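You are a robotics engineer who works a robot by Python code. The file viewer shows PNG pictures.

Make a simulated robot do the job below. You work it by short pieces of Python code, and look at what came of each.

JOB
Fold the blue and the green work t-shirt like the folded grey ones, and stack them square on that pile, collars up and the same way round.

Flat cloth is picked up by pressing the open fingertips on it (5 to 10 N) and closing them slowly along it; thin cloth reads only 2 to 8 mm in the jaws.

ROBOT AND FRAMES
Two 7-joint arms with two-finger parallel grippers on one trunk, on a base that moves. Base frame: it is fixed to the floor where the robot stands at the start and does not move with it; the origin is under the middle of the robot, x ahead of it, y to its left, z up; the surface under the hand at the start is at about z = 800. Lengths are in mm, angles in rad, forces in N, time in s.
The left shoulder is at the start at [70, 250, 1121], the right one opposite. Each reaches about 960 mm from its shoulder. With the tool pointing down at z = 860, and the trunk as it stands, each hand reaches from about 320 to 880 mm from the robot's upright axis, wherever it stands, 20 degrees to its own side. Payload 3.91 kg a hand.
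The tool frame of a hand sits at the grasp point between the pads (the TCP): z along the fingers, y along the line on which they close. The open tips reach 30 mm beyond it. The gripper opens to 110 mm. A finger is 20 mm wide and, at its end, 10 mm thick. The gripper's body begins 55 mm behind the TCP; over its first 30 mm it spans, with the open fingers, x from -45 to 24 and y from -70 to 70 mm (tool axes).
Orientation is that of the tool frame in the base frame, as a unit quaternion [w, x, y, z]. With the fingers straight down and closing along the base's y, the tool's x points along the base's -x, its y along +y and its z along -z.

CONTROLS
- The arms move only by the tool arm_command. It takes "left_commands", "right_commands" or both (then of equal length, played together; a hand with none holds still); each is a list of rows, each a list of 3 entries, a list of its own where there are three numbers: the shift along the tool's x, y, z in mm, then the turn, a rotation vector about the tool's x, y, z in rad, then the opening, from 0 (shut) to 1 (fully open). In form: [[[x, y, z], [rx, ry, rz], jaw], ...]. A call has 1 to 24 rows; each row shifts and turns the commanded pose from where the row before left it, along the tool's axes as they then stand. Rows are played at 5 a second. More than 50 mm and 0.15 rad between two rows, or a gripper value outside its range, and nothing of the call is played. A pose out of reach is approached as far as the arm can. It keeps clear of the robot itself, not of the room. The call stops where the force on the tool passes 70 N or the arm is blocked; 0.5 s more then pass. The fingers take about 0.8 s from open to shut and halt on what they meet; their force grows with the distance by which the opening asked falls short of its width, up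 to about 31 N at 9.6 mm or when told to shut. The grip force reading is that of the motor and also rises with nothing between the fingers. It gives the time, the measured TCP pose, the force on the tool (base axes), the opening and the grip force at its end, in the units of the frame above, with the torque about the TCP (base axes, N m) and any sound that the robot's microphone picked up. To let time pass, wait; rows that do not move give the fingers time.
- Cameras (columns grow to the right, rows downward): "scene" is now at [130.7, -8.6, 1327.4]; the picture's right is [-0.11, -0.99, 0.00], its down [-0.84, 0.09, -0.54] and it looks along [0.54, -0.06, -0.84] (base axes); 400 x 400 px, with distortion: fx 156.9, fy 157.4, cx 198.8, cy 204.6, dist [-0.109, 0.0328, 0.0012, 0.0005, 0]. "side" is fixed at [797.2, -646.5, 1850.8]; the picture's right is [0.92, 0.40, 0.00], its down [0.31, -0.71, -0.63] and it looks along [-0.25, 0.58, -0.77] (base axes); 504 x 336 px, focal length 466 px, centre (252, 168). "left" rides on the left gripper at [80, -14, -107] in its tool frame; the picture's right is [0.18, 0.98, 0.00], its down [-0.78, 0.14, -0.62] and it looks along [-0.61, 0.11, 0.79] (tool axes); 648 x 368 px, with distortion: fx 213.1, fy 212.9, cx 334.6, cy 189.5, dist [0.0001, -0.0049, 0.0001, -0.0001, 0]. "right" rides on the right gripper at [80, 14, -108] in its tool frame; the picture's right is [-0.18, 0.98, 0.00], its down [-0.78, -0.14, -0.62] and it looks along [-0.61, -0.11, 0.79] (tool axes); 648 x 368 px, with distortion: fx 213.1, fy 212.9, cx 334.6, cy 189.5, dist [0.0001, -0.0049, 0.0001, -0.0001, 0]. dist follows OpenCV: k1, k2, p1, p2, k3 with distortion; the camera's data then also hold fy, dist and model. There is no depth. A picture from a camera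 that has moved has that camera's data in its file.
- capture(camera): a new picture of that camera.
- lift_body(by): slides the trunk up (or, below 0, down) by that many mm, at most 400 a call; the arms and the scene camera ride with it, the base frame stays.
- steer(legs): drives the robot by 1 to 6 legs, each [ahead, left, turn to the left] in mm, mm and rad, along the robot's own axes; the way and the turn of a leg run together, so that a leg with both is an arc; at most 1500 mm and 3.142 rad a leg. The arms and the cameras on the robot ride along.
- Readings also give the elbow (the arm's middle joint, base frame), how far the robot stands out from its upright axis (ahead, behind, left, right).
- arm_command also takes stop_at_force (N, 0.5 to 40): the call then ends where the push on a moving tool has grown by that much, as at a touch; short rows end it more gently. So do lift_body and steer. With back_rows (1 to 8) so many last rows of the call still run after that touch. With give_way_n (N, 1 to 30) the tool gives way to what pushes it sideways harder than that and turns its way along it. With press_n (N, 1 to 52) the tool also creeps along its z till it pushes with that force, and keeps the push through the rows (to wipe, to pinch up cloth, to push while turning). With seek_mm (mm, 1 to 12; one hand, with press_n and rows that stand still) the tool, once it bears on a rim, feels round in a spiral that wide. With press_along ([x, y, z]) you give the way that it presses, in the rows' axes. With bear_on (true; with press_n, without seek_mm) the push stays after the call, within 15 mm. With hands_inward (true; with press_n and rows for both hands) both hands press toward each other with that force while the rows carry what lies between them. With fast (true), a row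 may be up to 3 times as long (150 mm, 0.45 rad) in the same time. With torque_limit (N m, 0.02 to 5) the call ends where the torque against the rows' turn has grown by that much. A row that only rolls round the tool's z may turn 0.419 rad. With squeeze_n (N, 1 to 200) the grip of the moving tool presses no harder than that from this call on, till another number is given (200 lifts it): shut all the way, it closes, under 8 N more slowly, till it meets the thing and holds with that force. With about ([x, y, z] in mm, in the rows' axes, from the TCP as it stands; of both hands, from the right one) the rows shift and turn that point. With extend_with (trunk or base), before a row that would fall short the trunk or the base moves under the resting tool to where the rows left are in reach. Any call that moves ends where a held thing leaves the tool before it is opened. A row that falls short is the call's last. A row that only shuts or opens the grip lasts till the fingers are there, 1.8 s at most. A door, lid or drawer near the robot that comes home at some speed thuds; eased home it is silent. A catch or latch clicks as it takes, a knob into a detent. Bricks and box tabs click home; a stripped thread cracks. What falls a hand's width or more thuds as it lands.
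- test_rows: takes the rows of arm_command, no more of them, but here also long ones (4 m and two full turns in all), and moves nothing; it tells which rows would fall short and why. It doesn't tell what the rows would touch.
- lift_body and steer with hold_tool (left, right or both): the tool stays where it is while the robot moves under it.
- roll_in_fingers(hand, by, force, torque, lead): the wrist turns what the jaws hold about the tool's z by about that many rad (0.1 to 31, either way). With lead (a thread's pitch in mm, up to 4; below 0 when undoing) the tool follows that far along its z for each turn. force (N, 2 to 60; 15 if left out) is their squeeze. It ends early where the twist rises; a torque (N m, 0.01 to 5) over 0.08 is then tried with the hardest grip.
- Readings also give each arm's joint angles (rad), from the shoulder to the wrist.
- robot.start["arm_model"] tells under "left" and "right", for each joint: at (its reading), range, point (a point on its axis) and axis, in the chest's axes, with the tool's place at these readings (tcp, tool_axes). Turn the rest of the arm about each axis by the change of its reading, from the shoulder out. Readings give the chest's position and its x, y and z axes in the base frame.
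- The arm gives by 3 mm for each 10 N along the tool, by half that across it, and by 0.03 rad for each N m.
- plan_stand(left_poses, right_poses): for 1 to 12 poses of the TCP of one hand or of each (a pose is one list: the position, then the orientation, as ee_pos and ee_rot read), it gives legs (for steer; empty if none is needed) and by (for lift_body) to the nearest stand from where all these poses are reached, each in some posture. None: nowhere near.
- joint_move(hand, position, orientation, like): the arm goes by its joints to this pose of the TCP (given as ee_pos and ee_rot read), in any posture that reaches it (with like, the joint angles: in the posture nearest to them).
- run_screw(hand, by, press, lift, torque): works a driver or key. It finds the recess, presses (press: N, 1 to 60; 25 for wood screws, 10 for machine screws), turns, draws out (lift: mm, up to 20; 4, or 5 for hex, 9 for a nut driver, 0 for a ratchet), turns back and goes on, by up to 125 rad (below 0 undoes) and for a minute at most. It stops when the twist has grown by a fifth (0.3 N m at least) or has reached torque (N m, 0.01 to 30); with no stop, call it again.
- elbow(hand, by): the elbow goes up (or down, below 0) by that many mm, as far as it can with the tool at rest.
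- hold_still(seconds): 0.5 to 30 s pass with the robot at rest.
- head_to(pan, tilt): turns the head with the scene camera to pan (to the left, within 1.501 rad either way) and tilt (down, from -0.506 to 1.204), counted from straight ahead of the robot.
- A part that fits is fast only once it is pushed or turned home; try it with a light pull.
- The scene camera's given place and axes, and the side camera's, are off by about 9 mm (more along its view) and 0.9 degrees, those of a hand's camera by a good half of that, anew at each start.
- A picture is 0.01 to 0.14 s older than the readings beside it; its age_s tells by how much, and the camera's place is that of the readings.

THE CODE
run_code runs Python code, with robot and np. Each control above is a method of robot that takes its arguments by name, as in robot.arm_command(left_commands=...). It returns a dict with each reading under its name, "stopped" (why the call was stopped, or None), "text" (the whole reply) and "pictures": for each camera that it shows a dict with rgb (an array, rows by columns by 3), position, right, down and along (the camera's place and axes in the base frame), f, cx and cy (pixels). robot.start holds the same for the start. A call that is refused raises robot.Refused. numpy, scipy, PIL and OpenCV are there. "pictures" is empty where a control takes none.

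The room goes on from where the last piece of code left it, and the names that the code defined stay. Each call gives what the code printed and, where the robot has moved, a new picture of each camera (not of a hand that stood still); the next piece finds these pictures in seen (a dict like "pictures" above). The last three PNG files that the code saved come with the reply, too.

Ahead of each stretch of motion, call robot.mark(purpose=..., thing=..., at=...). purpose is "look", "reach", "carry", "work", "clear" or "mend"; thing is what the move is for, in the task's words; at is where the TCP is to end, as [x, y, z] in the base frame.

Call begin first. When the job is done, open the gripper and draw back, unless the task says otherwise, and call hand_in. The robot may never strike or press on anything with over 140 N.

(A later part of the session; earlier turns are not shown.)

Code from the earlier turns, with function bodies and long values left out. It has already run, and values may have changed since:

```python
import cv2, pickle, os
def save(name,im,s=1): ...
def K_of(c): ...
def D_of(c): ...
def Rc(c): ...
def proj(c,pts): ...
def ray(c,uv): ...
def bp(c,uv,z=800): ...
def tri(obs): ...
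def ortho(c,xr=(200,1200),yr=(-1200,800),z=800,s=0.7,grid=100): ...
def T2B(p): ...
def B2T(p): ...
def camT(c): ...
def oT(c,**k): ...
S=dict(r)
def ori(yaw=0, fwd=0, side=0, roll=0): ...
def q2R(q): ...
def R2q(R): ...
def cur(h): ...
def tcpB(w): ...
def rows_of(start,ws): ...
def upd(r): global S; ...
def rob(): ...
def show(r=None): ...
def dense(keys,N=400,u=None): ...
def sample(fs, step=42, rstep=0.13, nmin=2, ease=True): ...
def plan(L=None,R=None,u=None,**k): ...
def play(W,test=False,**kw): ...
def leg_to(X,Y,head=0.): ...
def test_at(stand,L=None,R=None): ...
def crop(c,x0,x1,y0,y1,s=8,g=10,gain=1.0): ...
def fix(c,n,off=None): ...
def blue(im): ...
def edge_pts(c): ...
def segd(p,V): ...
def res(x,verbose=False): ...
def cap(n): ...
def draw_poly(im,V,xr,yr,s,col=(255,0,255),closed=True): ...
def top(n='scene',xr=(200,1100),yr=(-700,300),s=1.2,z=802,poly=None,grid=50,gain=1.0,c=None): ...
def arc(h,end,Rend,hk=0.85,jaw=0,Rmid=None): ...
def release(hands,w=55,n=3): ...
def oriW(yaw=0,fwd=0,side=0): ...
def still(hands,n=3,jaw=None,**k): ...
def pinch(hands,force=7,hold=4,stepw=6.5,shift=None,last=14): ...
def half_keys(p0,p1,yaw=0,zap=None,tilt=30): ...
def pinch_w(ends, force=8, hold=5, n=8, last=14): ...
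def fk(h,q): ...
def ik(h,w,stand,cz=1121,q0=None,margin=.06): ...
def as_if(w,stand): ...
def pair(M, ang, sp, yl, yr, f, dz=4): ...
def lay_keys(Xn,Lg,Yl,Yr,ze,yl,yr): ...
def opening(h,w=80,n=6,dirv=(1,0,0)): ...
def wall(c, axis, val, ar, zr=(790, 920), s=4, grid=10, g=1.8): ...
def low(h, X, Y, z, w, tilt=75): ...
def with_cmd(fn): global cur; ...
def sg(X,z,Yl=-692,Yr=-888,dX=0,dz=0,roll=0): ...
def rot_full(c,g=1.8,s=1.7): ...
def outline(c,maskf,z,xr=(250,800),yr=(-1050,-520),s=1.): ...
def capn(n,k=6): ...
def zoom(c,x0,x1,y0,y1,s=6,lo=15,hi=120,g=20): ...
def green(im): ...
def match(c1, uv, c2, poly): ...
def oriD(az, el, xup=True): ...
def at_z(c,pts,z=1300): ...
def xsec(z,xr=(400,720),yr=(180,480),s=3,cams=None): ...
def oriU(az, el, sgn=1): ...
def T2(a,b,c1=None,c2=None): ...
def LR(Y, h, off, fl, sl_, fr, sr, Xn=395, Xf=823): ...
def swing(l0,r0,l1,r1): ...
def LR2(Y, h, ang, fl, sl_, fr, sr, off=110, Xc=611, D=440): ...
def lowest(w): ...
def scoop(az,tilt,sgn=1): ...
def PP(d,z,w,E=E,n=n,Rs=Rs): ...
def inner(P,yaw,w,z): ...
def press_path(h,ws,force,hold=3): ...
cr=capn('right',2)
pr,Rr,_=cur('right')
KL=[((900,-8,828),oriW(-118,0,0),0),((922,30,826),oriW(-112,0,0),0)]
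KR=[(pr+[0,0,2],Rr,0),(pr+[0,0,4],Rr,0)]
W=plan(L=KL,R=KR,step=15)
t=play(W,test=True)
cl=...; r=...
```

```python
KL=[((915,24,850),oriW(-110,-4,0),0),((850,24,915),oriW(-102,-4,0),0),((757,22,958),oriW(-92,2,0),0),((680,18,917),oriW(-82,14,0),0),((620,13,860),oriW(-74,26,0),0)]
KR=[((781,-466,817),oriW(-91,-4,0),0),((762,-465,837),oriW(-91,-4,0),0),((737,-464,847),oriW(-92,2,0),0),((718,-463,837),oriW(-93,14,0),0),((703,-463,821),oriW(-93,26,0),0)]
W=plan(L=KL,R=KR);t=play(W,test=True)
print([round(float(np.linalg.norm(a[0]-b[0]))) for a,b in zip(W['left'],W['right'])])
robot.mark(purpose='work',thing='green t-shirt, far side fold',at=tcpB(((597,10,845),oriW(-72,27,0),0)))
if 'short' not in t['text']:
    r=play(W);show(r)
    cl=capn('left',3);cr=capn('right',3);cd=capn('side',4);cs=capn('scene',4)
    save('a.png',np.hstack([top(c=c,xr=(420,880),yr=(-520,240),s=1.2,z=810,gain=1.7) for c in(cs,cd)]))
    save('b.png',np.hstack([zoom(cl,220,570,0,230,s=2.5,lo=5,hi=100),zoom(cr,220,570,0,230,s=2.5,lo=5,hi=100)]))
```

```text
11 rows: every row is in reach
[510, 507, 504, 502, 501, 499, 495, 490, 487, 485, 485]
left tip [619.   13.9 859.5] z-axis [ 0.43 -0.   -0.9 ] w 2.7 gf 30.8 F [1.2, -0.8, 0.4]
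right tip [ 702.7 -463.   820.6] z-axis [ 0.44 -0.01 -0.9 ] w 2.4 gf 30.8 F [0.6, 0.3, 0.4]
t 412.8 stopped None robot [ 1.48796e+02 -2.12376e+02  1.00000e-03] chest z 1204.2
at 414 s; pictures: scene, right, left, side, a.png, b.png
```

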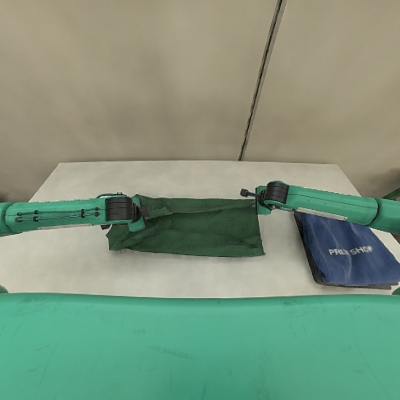

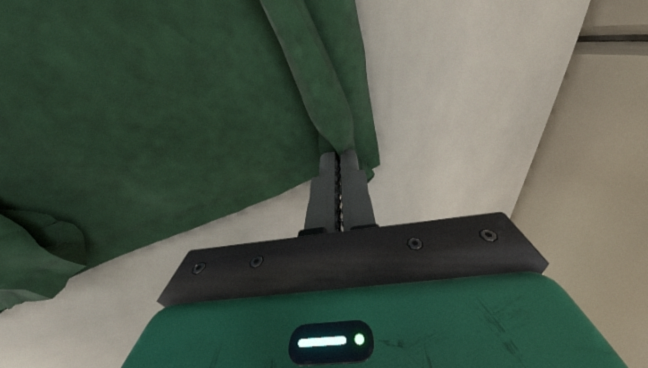

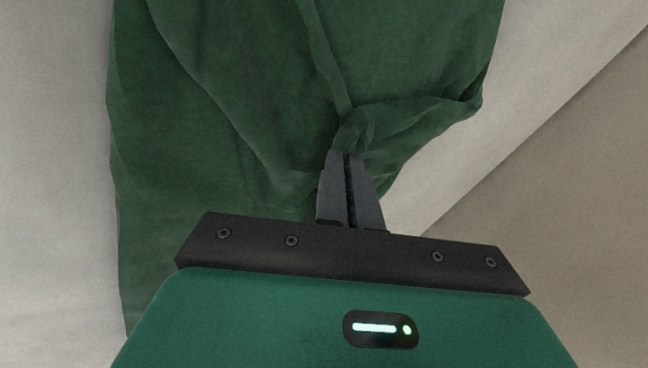

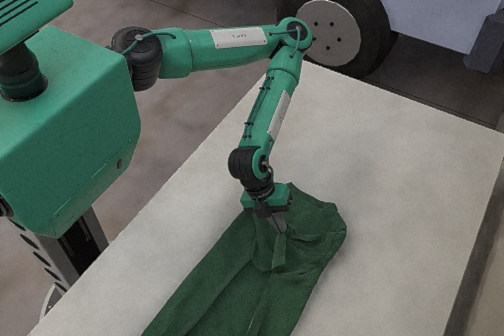

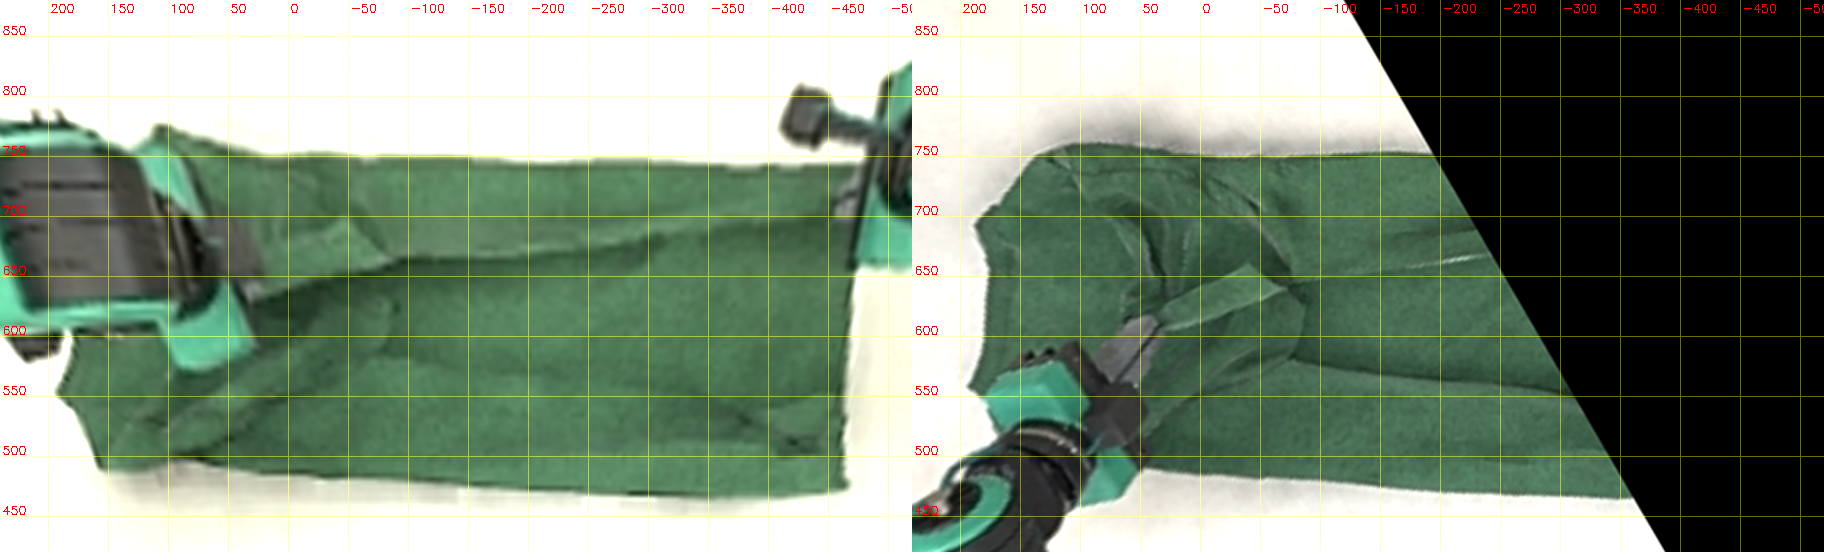

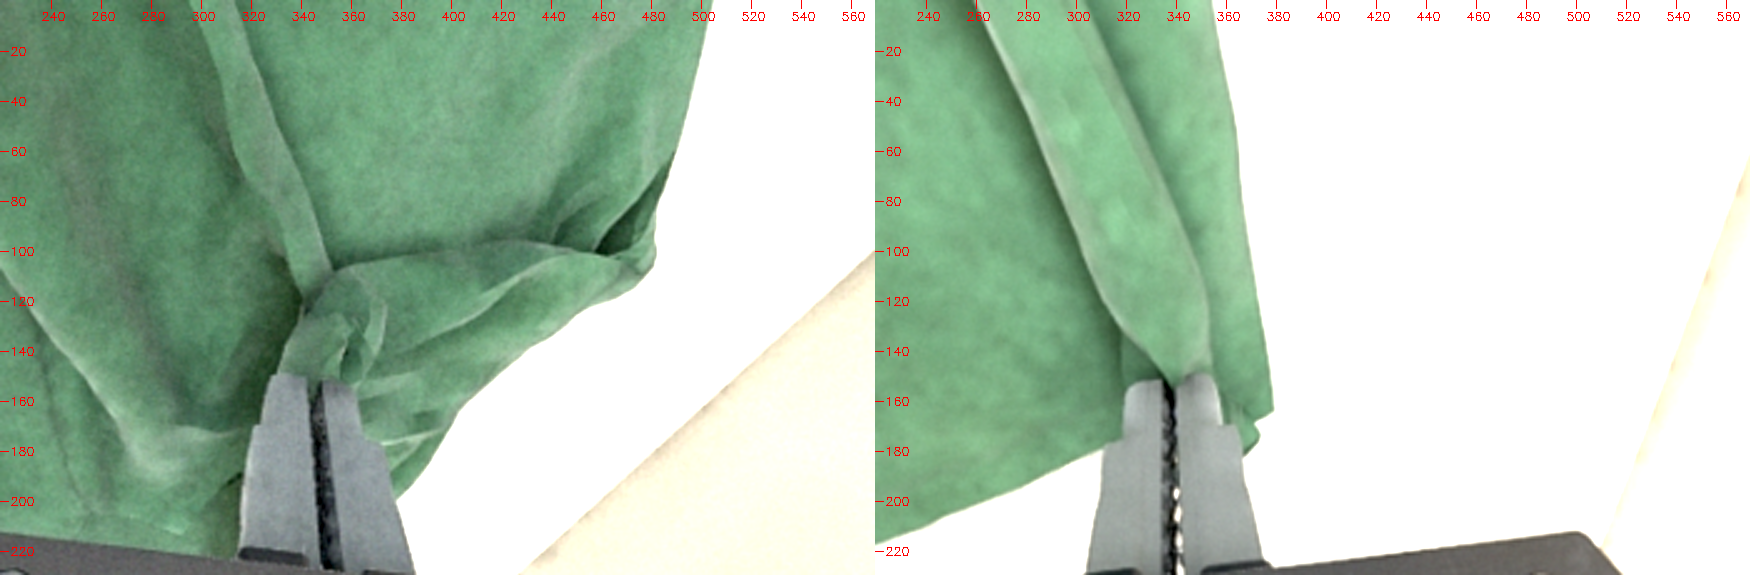

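```python
KL=[((606,-4,842),oriW(-72,27,-4),0)];KR=[((690,-463,816),oriW(-93,28,0),0)]
r=play(plan(L=KL,R=KR));show(r)
cs=capn('scene',3);cd=capn('side',3)
save('b.png',np.hstack([top(c=c,xr=(420,880),yr=(-520,240),s=1.2,z=810,gain=1.7) for c in(cs,cd)]))
pl,Rl,_=cur('left');pr,Rr,_=cur('right')
robot.mark(purpose='clear',thing='green t-shirt, far side fold',at=tcpB(((540,20,920),oriW(-50,10,0),36)))
dl=np.array([-.95,-.25,0]);dr=np.array([-1,.03,0])
W={'left':[(pl+dl*a+[0,0,b],Rl,j) for a,b,j in((1,-3,10),(8,-4,22),(20,-4,30),(36,-4,30),(52,0,30))],
   'right':[(pr+dr*a+[0,0,b],Rr,j) for a,b,j in((1,-1,10),(8,0,22),(20,1,30),(36,1,30),(52,4,30))]}
r=play(W)
KL=[((542,-15,880),oriW(-66,16,0),34),((560,20,950),oriW(-40,6,0),40)]
KR=[((622,-460,858),oriW(-86,16,0),34),((570,-420,950),oriW(-50,4,0),40)]
r=play(plan(L=KL,R=KR));show(r)
cd=capn('side',4);cs=capn('scene',4)
save('a.png',np.hstack([top(c=c,xr=(420,880),yr=(-520,240),s=1.2,z=810,gain=1.7) for c in(cs,cd)]))
```

```text
left tip [606.4  -3.5 842.1] z-axis [ 0.46 -0.07 -0.89] w 2.7 gf 30.8 F [1.1, -0.7, 0.4]
right tip [ 689.3 -463.3  816.1] z-axis [ 0.47 -0.   -0.88] w 2.4 gf 31.2 F [0.4, -0.1, 0.3]
t 417.9 stopped None robot [ 1.48796e+02 -2.12376e+02  1.00000e-03] chest z 1204.2
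left tip [558.8  19.5 950.6] z-axis [ 0.11  0.   -0.99] w 40.1 gf 0.1 F [0.6, -0.5, 0.0]
right tip [ 568.9 -420.3  950.2] z-axis [ 0.07  0.   -1.  ] w 40.3 gf 0.0 F [0.3, -0.1, 0.2]
t 421.8 stopped None robot [ 1.48796e+02 -2.12376e+02  1.00000e-03] chest z 1204.3
at 422 s; pictures: scene, right, left, side, b.png, a.png
```

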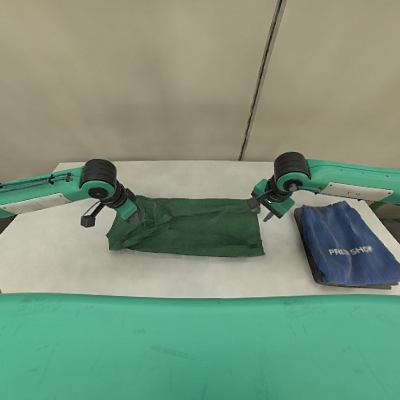

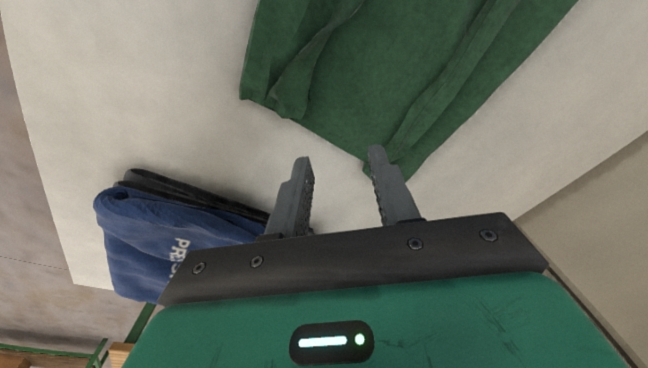

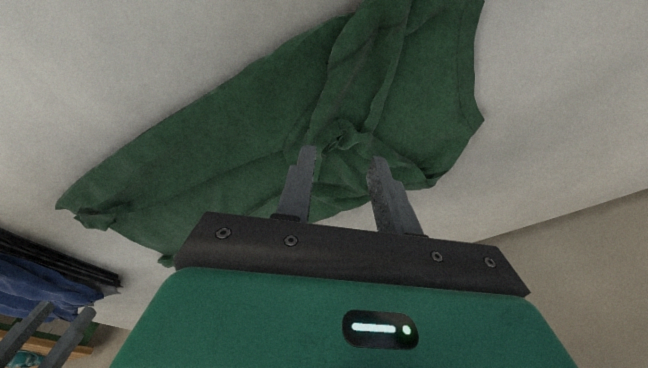

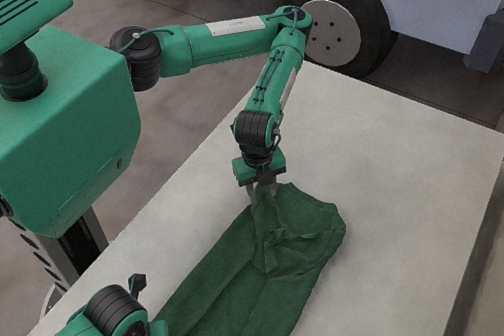

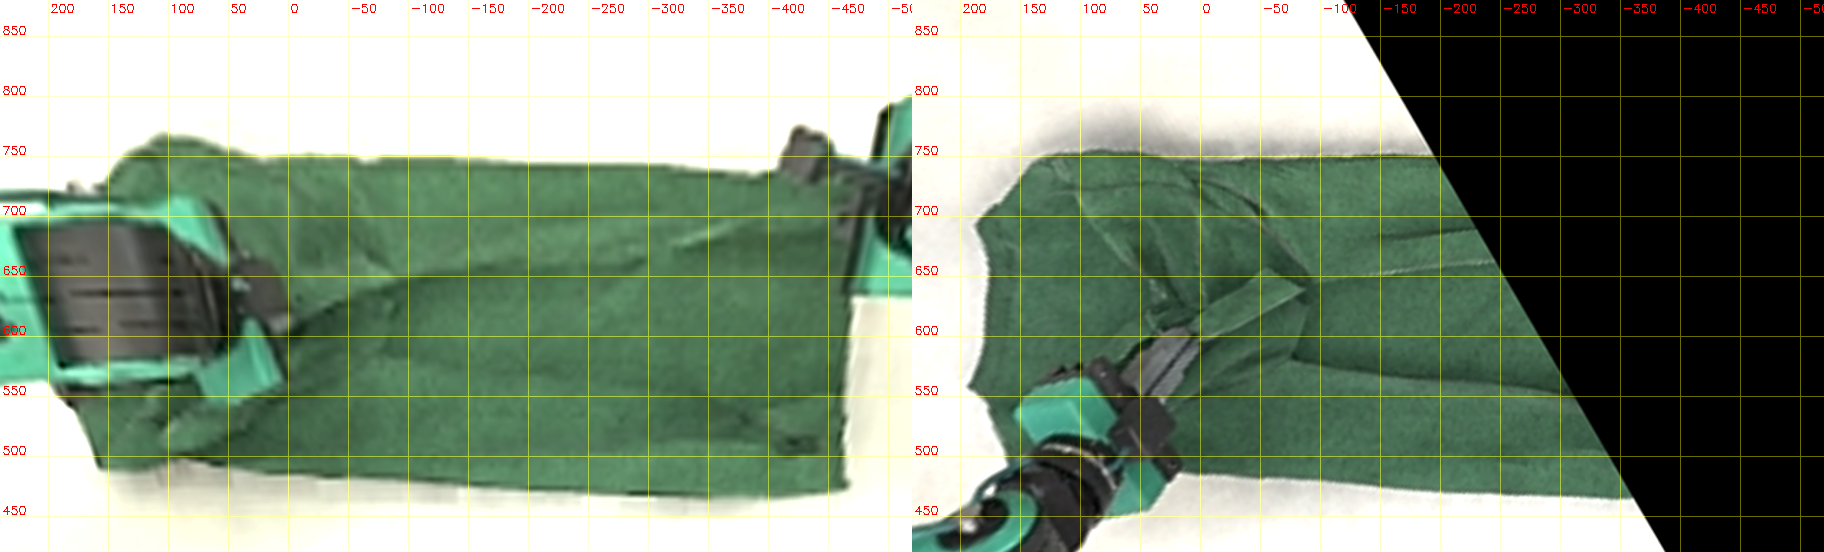

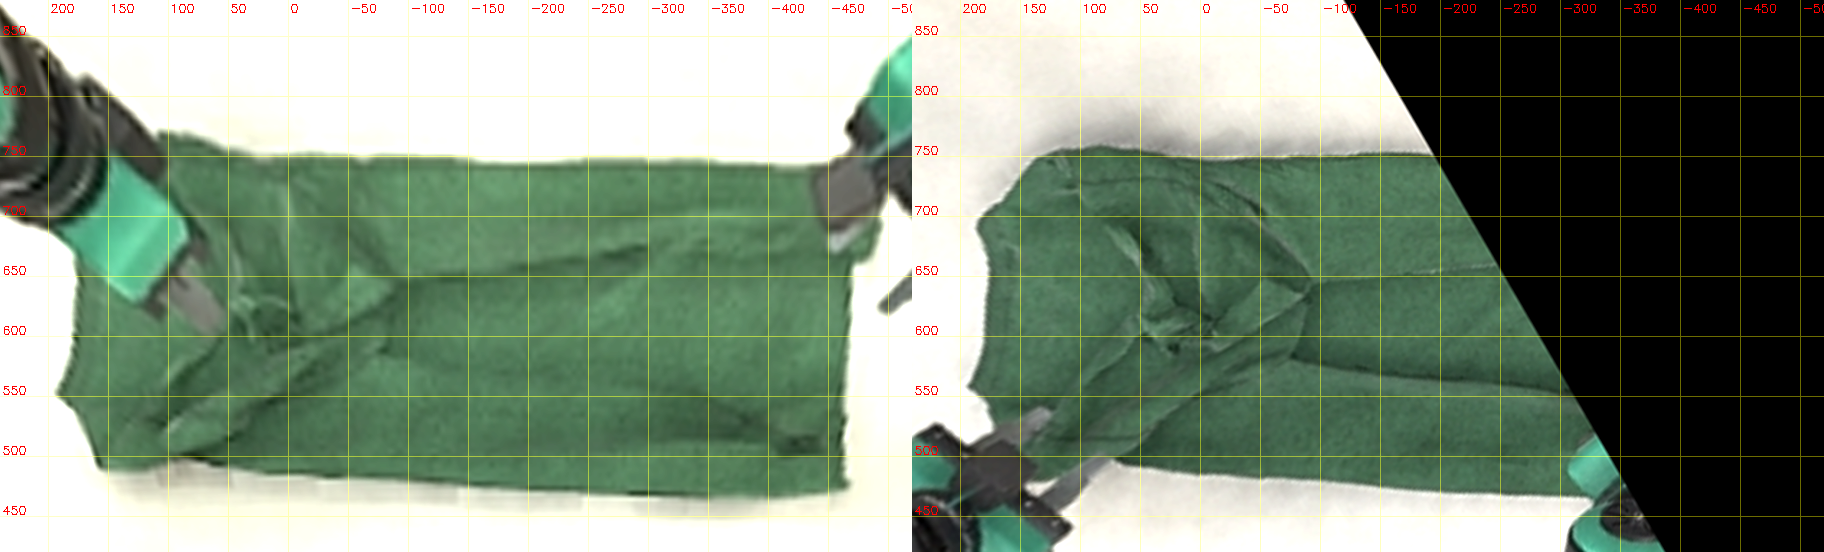

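```python
cl=capn('left',4);cr=capn('right',4)
save('a.png',zoom(cl,230,500,0,230,s=5,lo=5,hi=90,g=20))
save('b.png',zoom(cd,225,360,165,310,s=8,lo=10,hi=110,g=10))
save('c.png',top(c=cr,xr=(440,800),yr=(-520,-260),s=3,z=808,grid=20,gain=2.2))
```

```text
at 422 s; pictures: a.png, b.png, c.png
```

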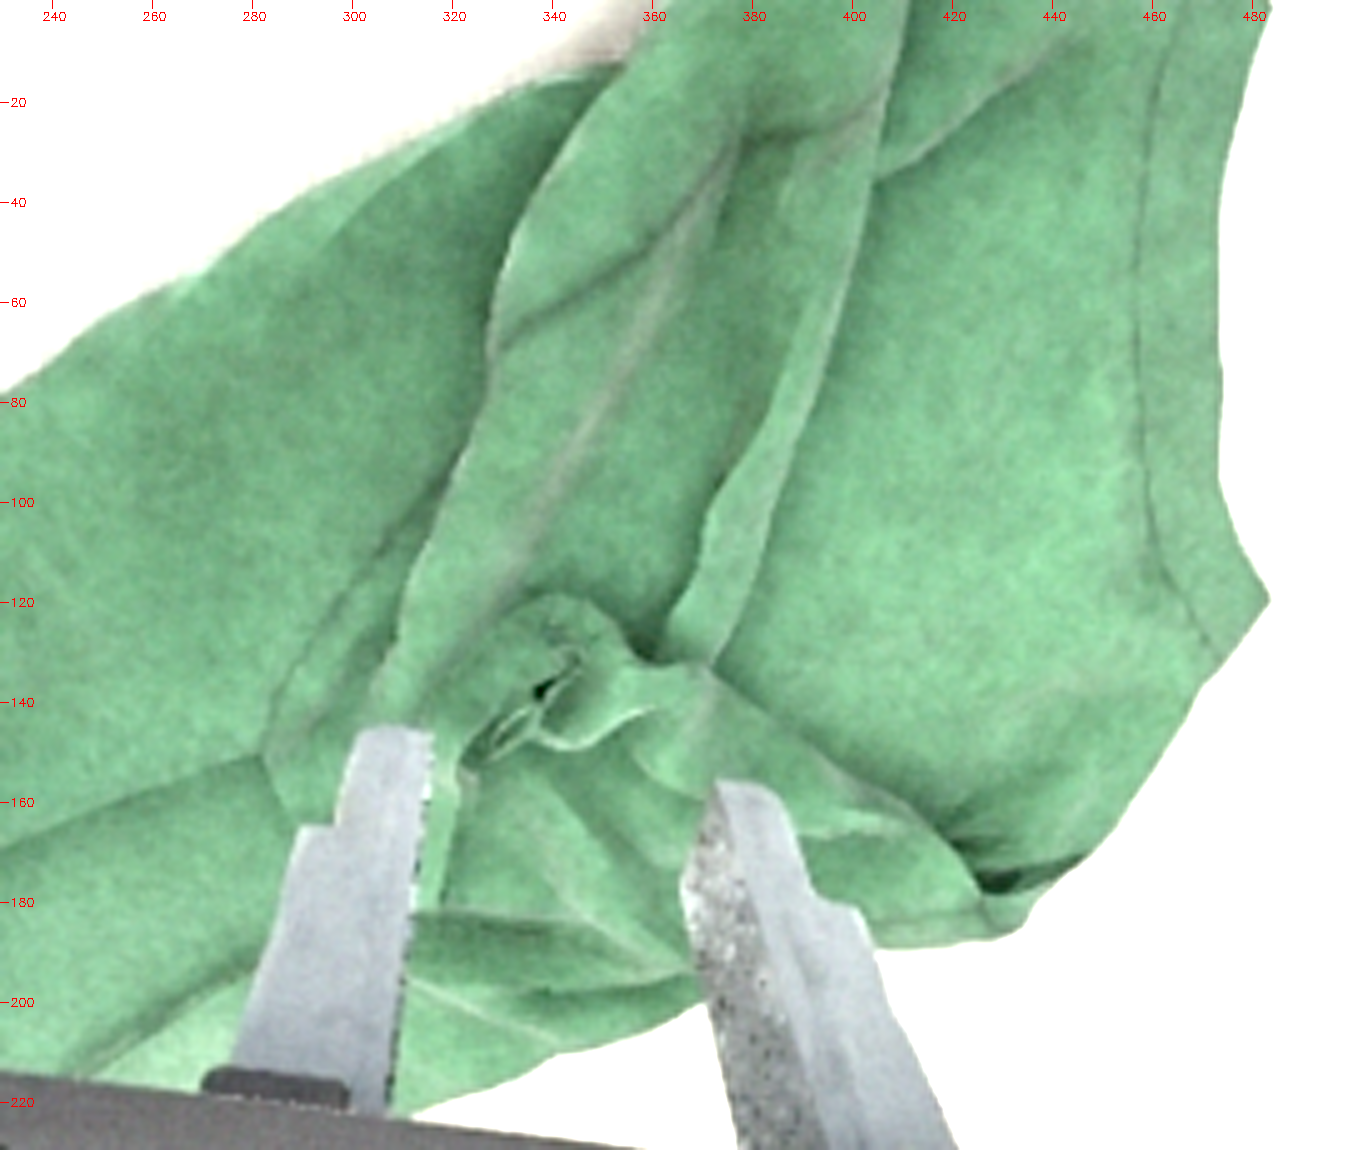

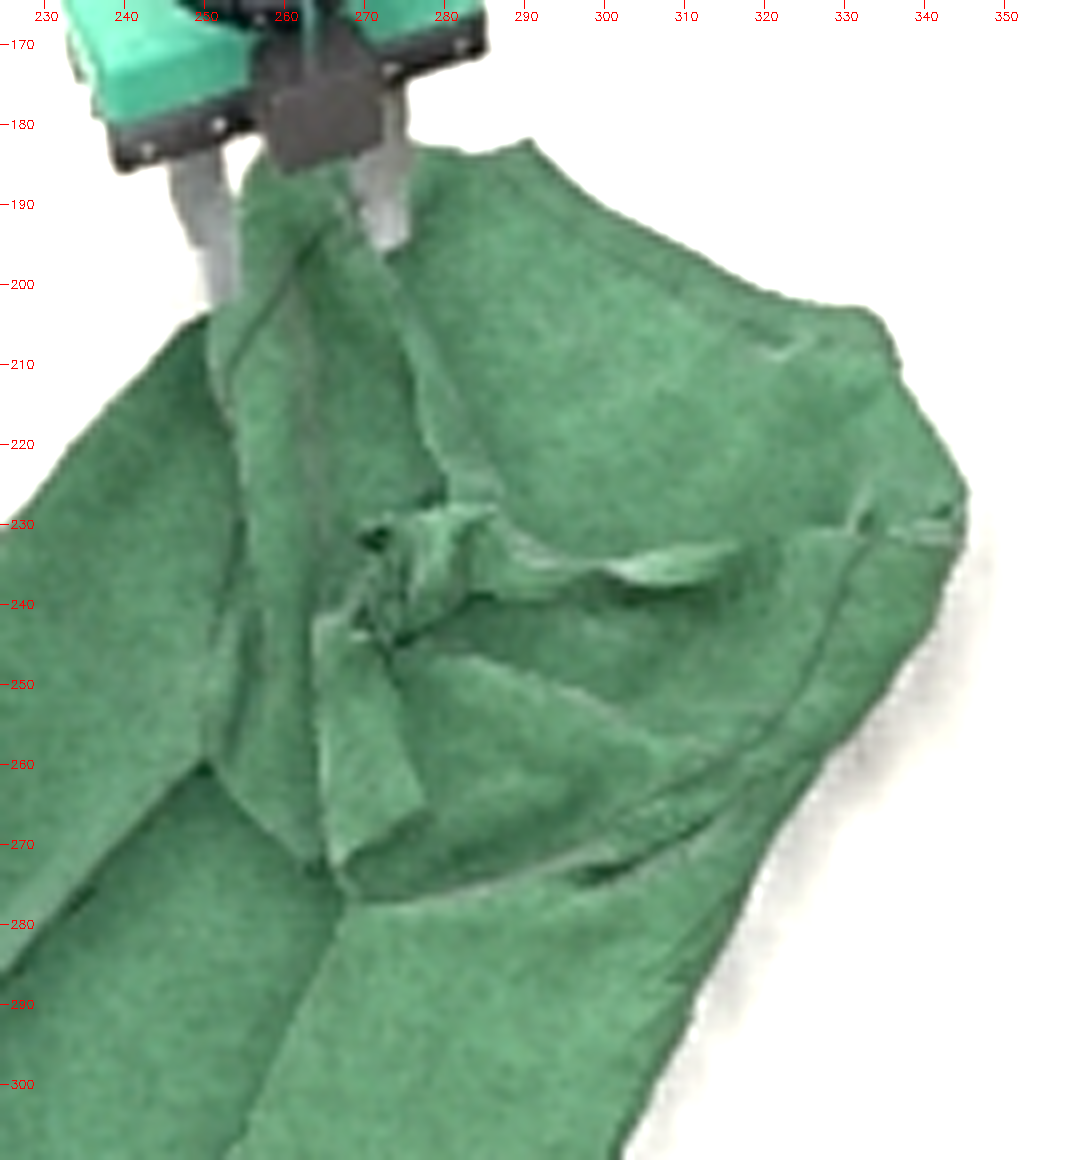

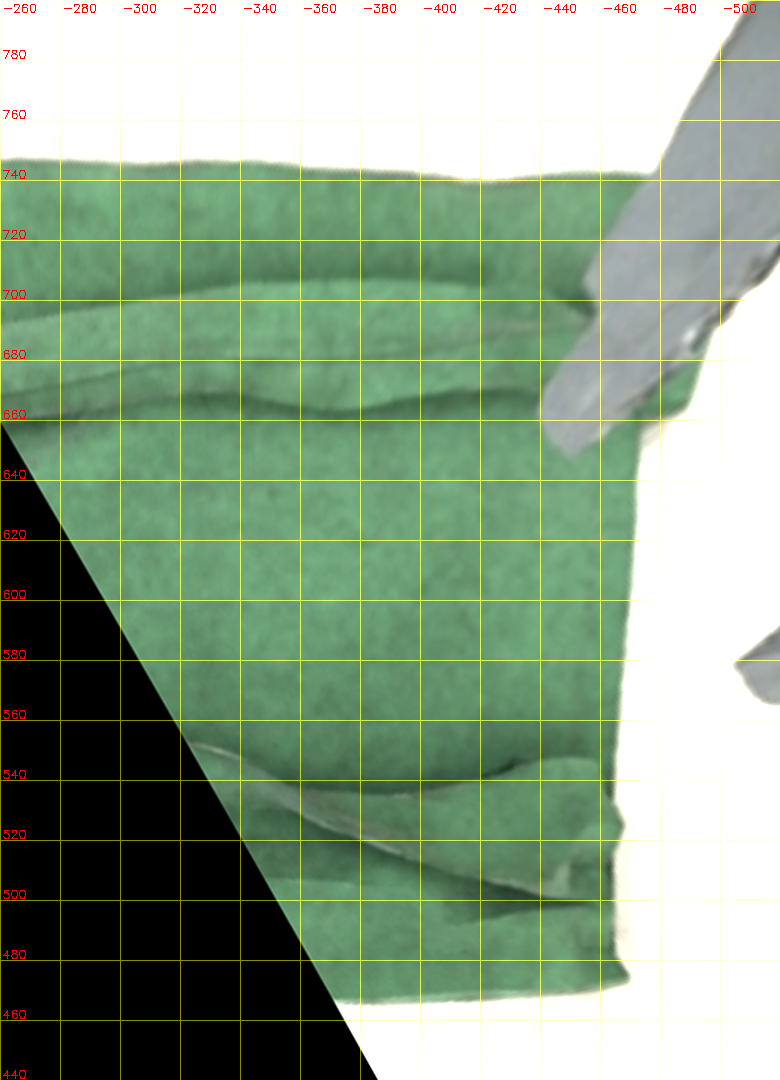

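```python
def TT(a,b,c1,c2):
    p,e=tri([(camT(c1),a),(camT(c2),b)]);return np.round(p),e
print('tip',TT((340,137),(271,231),cl,cd),TT((362,141),(285,228),cl,cd))
print('armpit near',TT((282,151),(250,260),cl,cd))
print('neck far',TT((483,120),(334,204),cl,cd))
print('far shoulder',TT((428,176),(333,230),cl,cd),TT((434,186),(344,231),cl,cd))
print('near pleat',TT((328,70),(253,211),cl,cd),TT((405,18),(269,191),cl,cd))
print('ridge',TT((390,167),(303,236),cl,cd))
# plane sweep between the side and scene cameras along the strip
def sweep(c1,c2,xr,yr,zs,s=.5,win=9):
    sc=[]
    for z in zs:
        a=cv2.cvtColor(oT(c1,xr=xr,yr=yr,s=s,z=z,grid=0),cv2.COLOR_RGB2GRAY).astype(np.float32);b=cv2.cvtColor(oT(c2,xr=xr,yr=yr,s=s,z=z,grid=0),cv2.COLOR_RGB2GRAY).astype(np.float32)
        bl=lambda m:cv2.blur(m,(win,win));a=a-bl(a);b=b-bl(b)
        sc.append(bl(a*b)/np.sqrt(bl(a*a)*bl(b*b)+1))
    sc=np.array(sc);return np.array(zs)[sc.argmax(0)],sc.max(0)
H,Q=sweep(cl,cd,(480,760),(-100,200),list(range(800,856,2)),win=15)
print(H[::10,::10]-800);print((Q[::10,::10]*10).astype(int))
```

```text
tip (array([597.,   7., 842.]), [1.5, 1.5]) (array([621.,  31., 840.]), [2.3, 2.3])
armpit near (array([586., -78., 817.]), [2.3, 2.3])
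neck far (array([695., 185., 811.]), [0.6, 0.6])
far shoulder (array([729.,  91., 837.]), [0.2, 0.2]) (array([754.,  97., 840.]), [2.6, 2.6])
near pleat (array([527.,  34., 844.]), [0.8, 0.8]) (array([528., 116., 834.]), [2.0, 2.0])
ridge (array([674.,  42., 839.]), [6.2, 6.2])
[[ 6  0 12 20 22 22 34 22 22 52 18 20 20 16 16]
 [ 6  6 20 20 22 20 36 40 38 42 18 20 20 16 16]
 [ 8 14 16 20 26 36 36 38 38 42 52 12 40 42 40]
 [16 12 14 20 20 38 32 30 10  2  2 34 24 26 28]
 [16  8 14 22 32 34 28 30 10  6  2 36 20 20 28]
 [ 4  6 10 20 12  8 48 36 34  6 28 28 22 50 50]
 [10  4 10 42 12 10  8 16 18 28 28 28 18 52 52]
 [12  6 12 44 10 10  8 20 34 38 36 26 42 52 12]
 [14  4 12 46 10  8 16 22 34 36 40 36 40 52 52]
 [ 0  6 18 50 10 10 24 26 42 26 26 36 26 26 20]
 [ 0 24 28 14 16 20 26 30 54 24 50 52 54 18 18]
 [28  0 10 20 22 22 24 42 42 38 50 12 10 10 16]
 [48  4 12 46 48 50 38 30 30  4 14 20 40 12 16]
 [ 0  0 26 46  0 32 36 16 16 16 18 18 18 18 16]]
[[4 8 8 9 8 6 4 5 2 2 0 5 7 7 9]
 [5 6 9 9 8 5 4 3 2 3 2 5 7 7 8]
 [9 9 7 9 7 5 5 4 2 2 2 3 4 3 3]
 [9 9 9 7 5 5 4 6 2 3 3 4 6 5 6]
 [8 8 7 5 5 5 3 2 3 2 4 5 5 5 6]
 [9 9 9 6 4 4 2 2 3 2 6 6 5 4 1]
 [9 9 9 7 4 4 7 7 4 4 6 7 6 5 2]
 [9 9 9 8 4 6 7 6 3 6 4 3 5 3 0]
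 [9 9 9 8 6 6 6 6 5 4 2 5 3 3 3]
 [9 9 9 8 5 7 8 7 4 2 4 5 4 4 6]
 [5 4 6 7 6 7 8 6 1 4 6 7 5 4 6]
 [0 2 0 2 4 7 6 5 3 5 6 6 4 3 2]
 [5 1 0 4 6 2 3 4 5 7 5 4 4 2 2]
 [0 0 3 4 3 0 2 5 8 9 9 8 8 7 6]]
at 422 s; pictures: none, as the robot has not moved
```

```python
robot.mark(purpose='reach',thing='green t-shirt, shoulders',at=tcpB(((728,124,806),oriW(0,0,0),44)))
st=(118,-50,0)
t=test_at(st,L=[((728,124,880),oriW(0,0,0),44),((728,124,803),oriW(0,0,0),44)],R=[((508,143,880),oriW(0,0,0),44),((508,143,800),oriW(0,0,0),44)])
t2=test_at((118,-360,0),L=[((720,-300,990),oriW(0,0,10),0),((714,-412,828),oriW(0,0,40),0),((714,-465,828),oriW(0,0,40),0)],R=[((500,-285,990),oriW(0,0,10),0),((494,-425,826),oriW(0,0,40),0),((494,-478,826),oriW(0,0,40),0)])
if 'short' not in t['text']:
    r=upd(robot.steer(legs=[leg_to(*st)]))
    KL=[((650,160,935),oriW(-18,3,0),44),((728,126,880),oriW(0,0,0),44)]
    KR=[((515,-40,935),oriW(-22,2,0),44),((508,143,880),oriW(0,0,0),44)]
    W=plan(L=KL,R=KR);t=play(W,test=True)
    print(min(round(float(np.linalg.norm(a[0]-b[0]))) for a,b in zip(W['left'],W['right'])))
    if 'short' not in t['text']:
        r=play(W);show(r)
        cl=capn('left',3);cr=capn('right',3)
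        save('a.png',np.hstack([top(c=cl,xr=(660,800),yr=(50,210),s=5,z=818,grid=10,gain=2.2),top(c=cr,xr=(450,590),yr=(50,210),s=5,z=815,grid=10,gain=2.2)]))
        save('b.png',np.hstack([zoom(cl,220,460,20,220,s=3.5,lo=5,hi=100),zoom(cr,220,460,20,220,s=3.5,lo=5,hi=100)]))
```

```text
2 rows: every row is in reach
3 rows: left hand would fall short: row 3 (row 3: joint 2 at its end (1 is at the shoulder); short by 13.0 mm and 0.0 rad; the last pose is in reach with the trunk moved by -50.0 mm; with extend_with the robot looks for a place from which the rows are in reach)
11 rows: every row is in reach
203
left tip [728.4 125.6 880. ] z-axis [ 0.  0. -1.] w 43.2 gf 0.0 F [0.5, -0.5, 0.4]
right tip [508.5 141.9 879.5] z-axis [ 0. -0. -1.] w 43.4 gf 0.1 F [0.3, -0.2, 0.3]
t 427.0 stopped None robot [ 1.15937e+02 -4.96440e+01 -2.00000e-03] chest z 1205.0
at 427 s; pictures: scene, right, left, side, a.png, b.png
```

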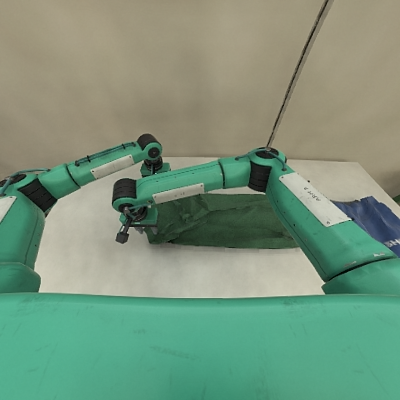

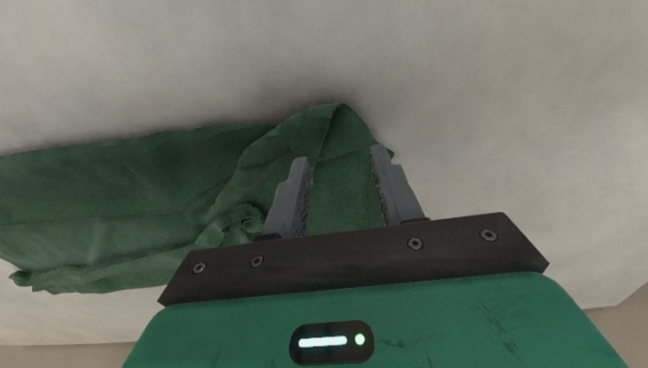

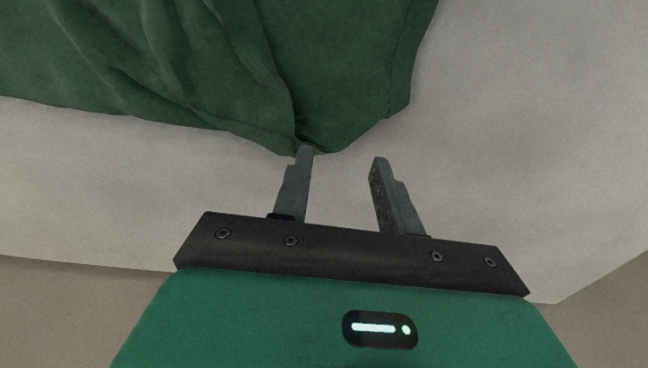

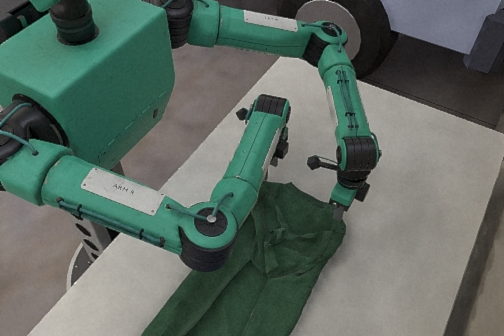

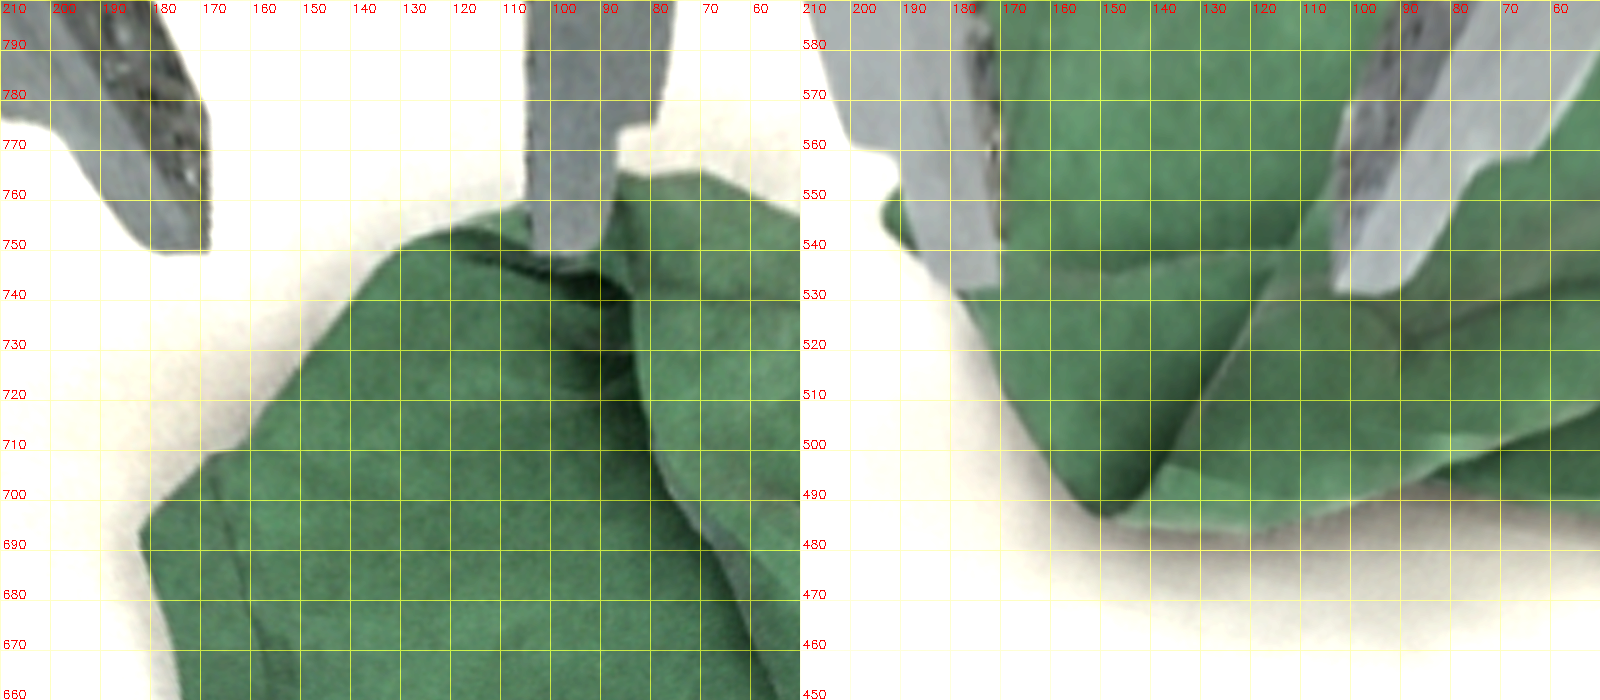

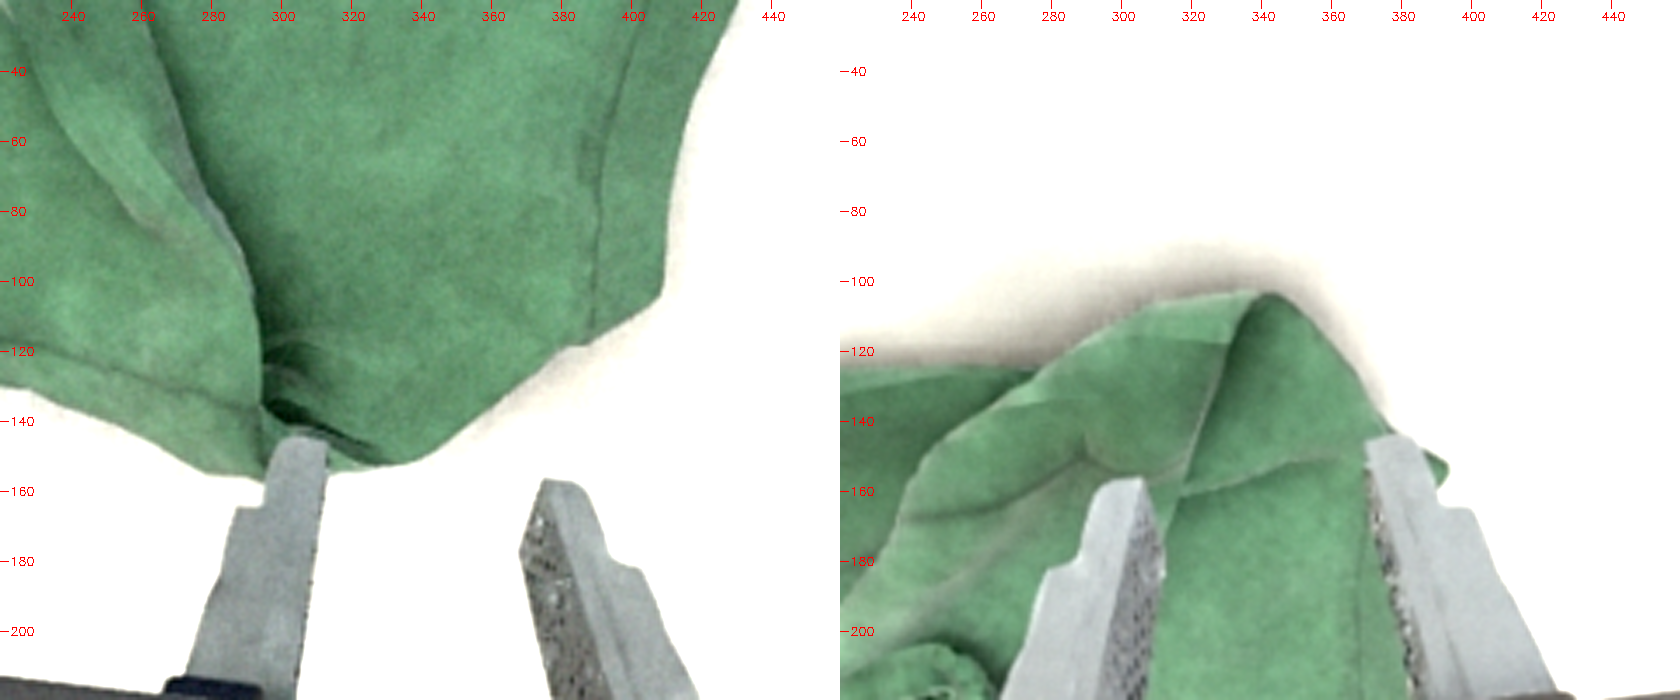

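```python
KL=[((728,121,840),oriW(-16,0,0),38),((728,121,814),oriW(-20,0,0),38)]
KR=[((505,141,840),oriW(4,0,0),42),((505,141,811),oriW(5,0,0),42)]
W=plan(L=KL,R=KR);t=play(W,test=True)
t2=test_at((116,-362,0),L=[((716,-303,975),oriW(5,0,10),0),((709,-401,830),oriW(15,0,36),0),((709,-452,830),oriW(15,0,36),0)],R=[((498,-291,980),oriW(0,0,10),0),((491,-406,826),oriW(-8,0,38),0),((491,-458,826),oriW(-8,0,38),0)])
if 'short' not in t['text']:
    r=play(W)
    r=pinch(['left','right'],force=7,hold=4,shift={'left':(-5,-14,0),'right':(1.5,-17,0)});show(r)
    if min(S['left_grasp_force'],S['right_grasp_force'])<15:
        hs=[h for h in('left','right') if S[h+'_grasp_force']<15];Z=[[0,0,0],[0,0,0]]
        r=upd(robot.arm_command(**{h+'_commands':[Z+[.09],Z+[0.],Z+[0.]] for h in hs}));show(r)
    cr=capn('right',2);cl=capn('left',2)
    save('b.png',np.hstack([zoom(cl,250,450,50,220,s=4,lo=5,hi=100,g=10),zoom(cr,250,450,50,220,s=4,lo=5,hi=100,g=10)]))
```

```text
4 rows: every row is in reach
3 rows: every row is in reach
left tip [723.  106.  806.5] z-axis [ 0.   -0.01 -1.  ] w 6.5 gf 5.3 F [1.1, 0.3, 6.8]
right tip [505.8 124.5 802.8] z-axis [-0.01 -0.   -1.  ] w 4.1 gf 31.1 F [-0.8, -0.5, 7.3]
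t 436.4 stopped None robot [ 1.15948e+02 -4.97430e+01 -2.00000e-03] chest z 1204.8
left tip [722.8 106.4 807.7] z-axis [-0.   -0.01 -1.  ] w 3.7 gf 31.3 F [0.5, 0.0, 2.4]
right tip [505.8 124.6 802.8] z-axis [-0.01 -0.   -1.  ] w 4.1 gf 30.8 F [-0.9, -0.4, 7.4]
t 438.3 stopped None robot [ 1.15937e+02 -4.96440e+01 -2.00000e-03] chest z 1204.8
at 438 s; pictures: scene, right, left, side, b.png
```

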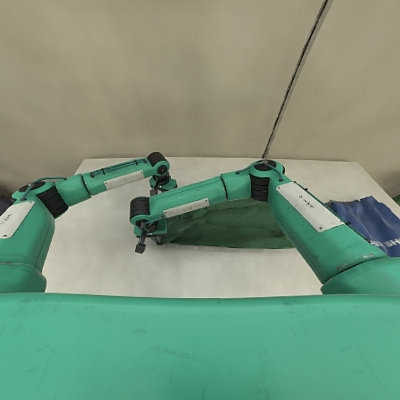

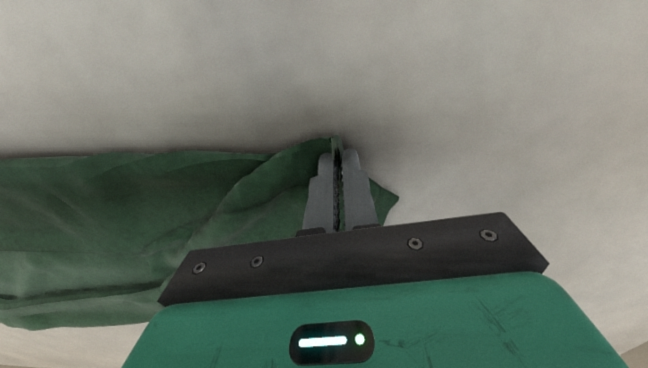

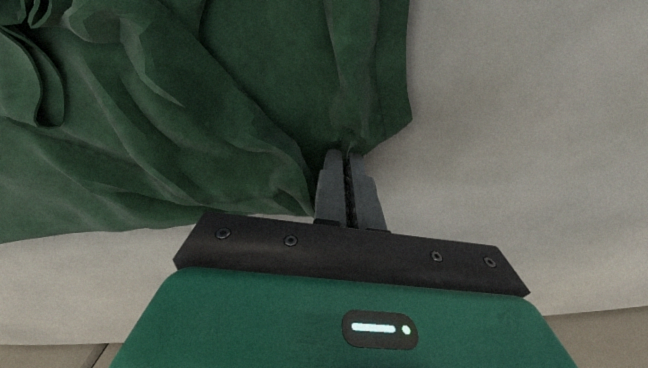

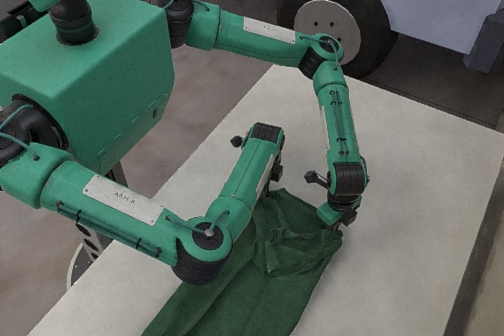

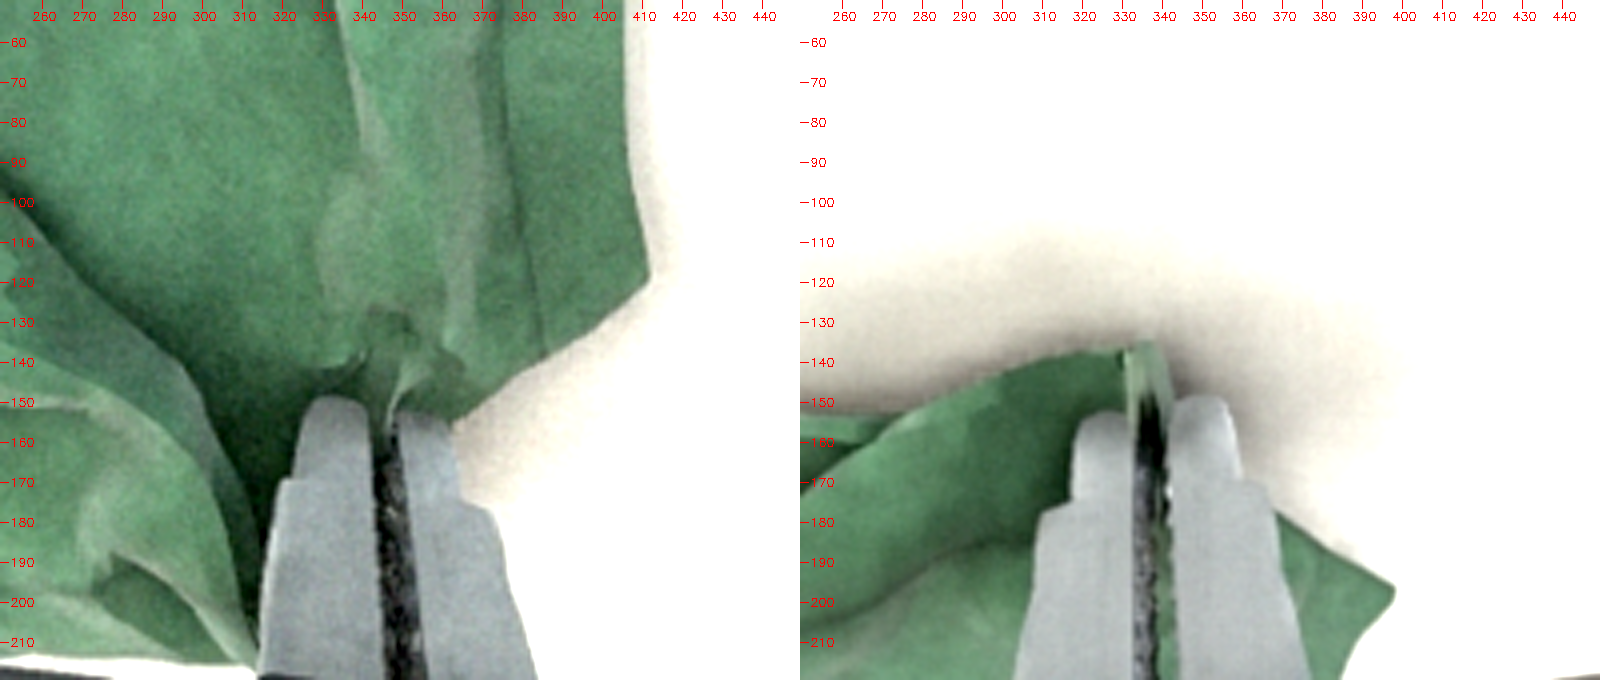

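```python
KL=[((724,98,860),oriW(-16,0,-6),0),((724,62,930),oriW(-8,0,-6),0),((724,6,976),oriW(0,0,0),0)]
KR=[((504,116,858),oriW(4,0,-6),0),((502,78,932),oriW(2,0,-6),0),((500,19,982),oriW(0,0,0),0)]
W=plan(L=KL,R=KR);t=play(W,test=True)
robot.mark(purpose='work',thing='green t-shirt, half fold',at=tcpB(((709,-401,830),oriW(15,0,36),0)))
if 'short' not in t['text']:
    r=play(W);show(r)
    cd=capn('side',2);cs=capn('scene',2)
    save('a.png',zoom(cd,130,400,100,336,s=4,lo=10,hi=130))
    save('b.png',top(c=cs,xr=(420,880),yr=(-520,240),s=1.2,z=810,gain=1.7))
```

```text
7 rows: every row is in reach
left tip [723.9   4.4 972. ] z-axis [-0.  0. -1.] w 3.6 gf 31.5 F [-0.1, -0.3, 0.0]
right tip [499.6  17.7 978.9] z-axis [ 0.01  0.   -1.  ] w 3.9 gf 31.6 F [0.7, 0.1, -0.1]
t 440.4 stopped None robot [ 1.15937e+02 -4.96440e+01 -2.00000e-03] chest z 1204.9
at 441 s; pictures: scene, right, left, side, a.png, b.png
```

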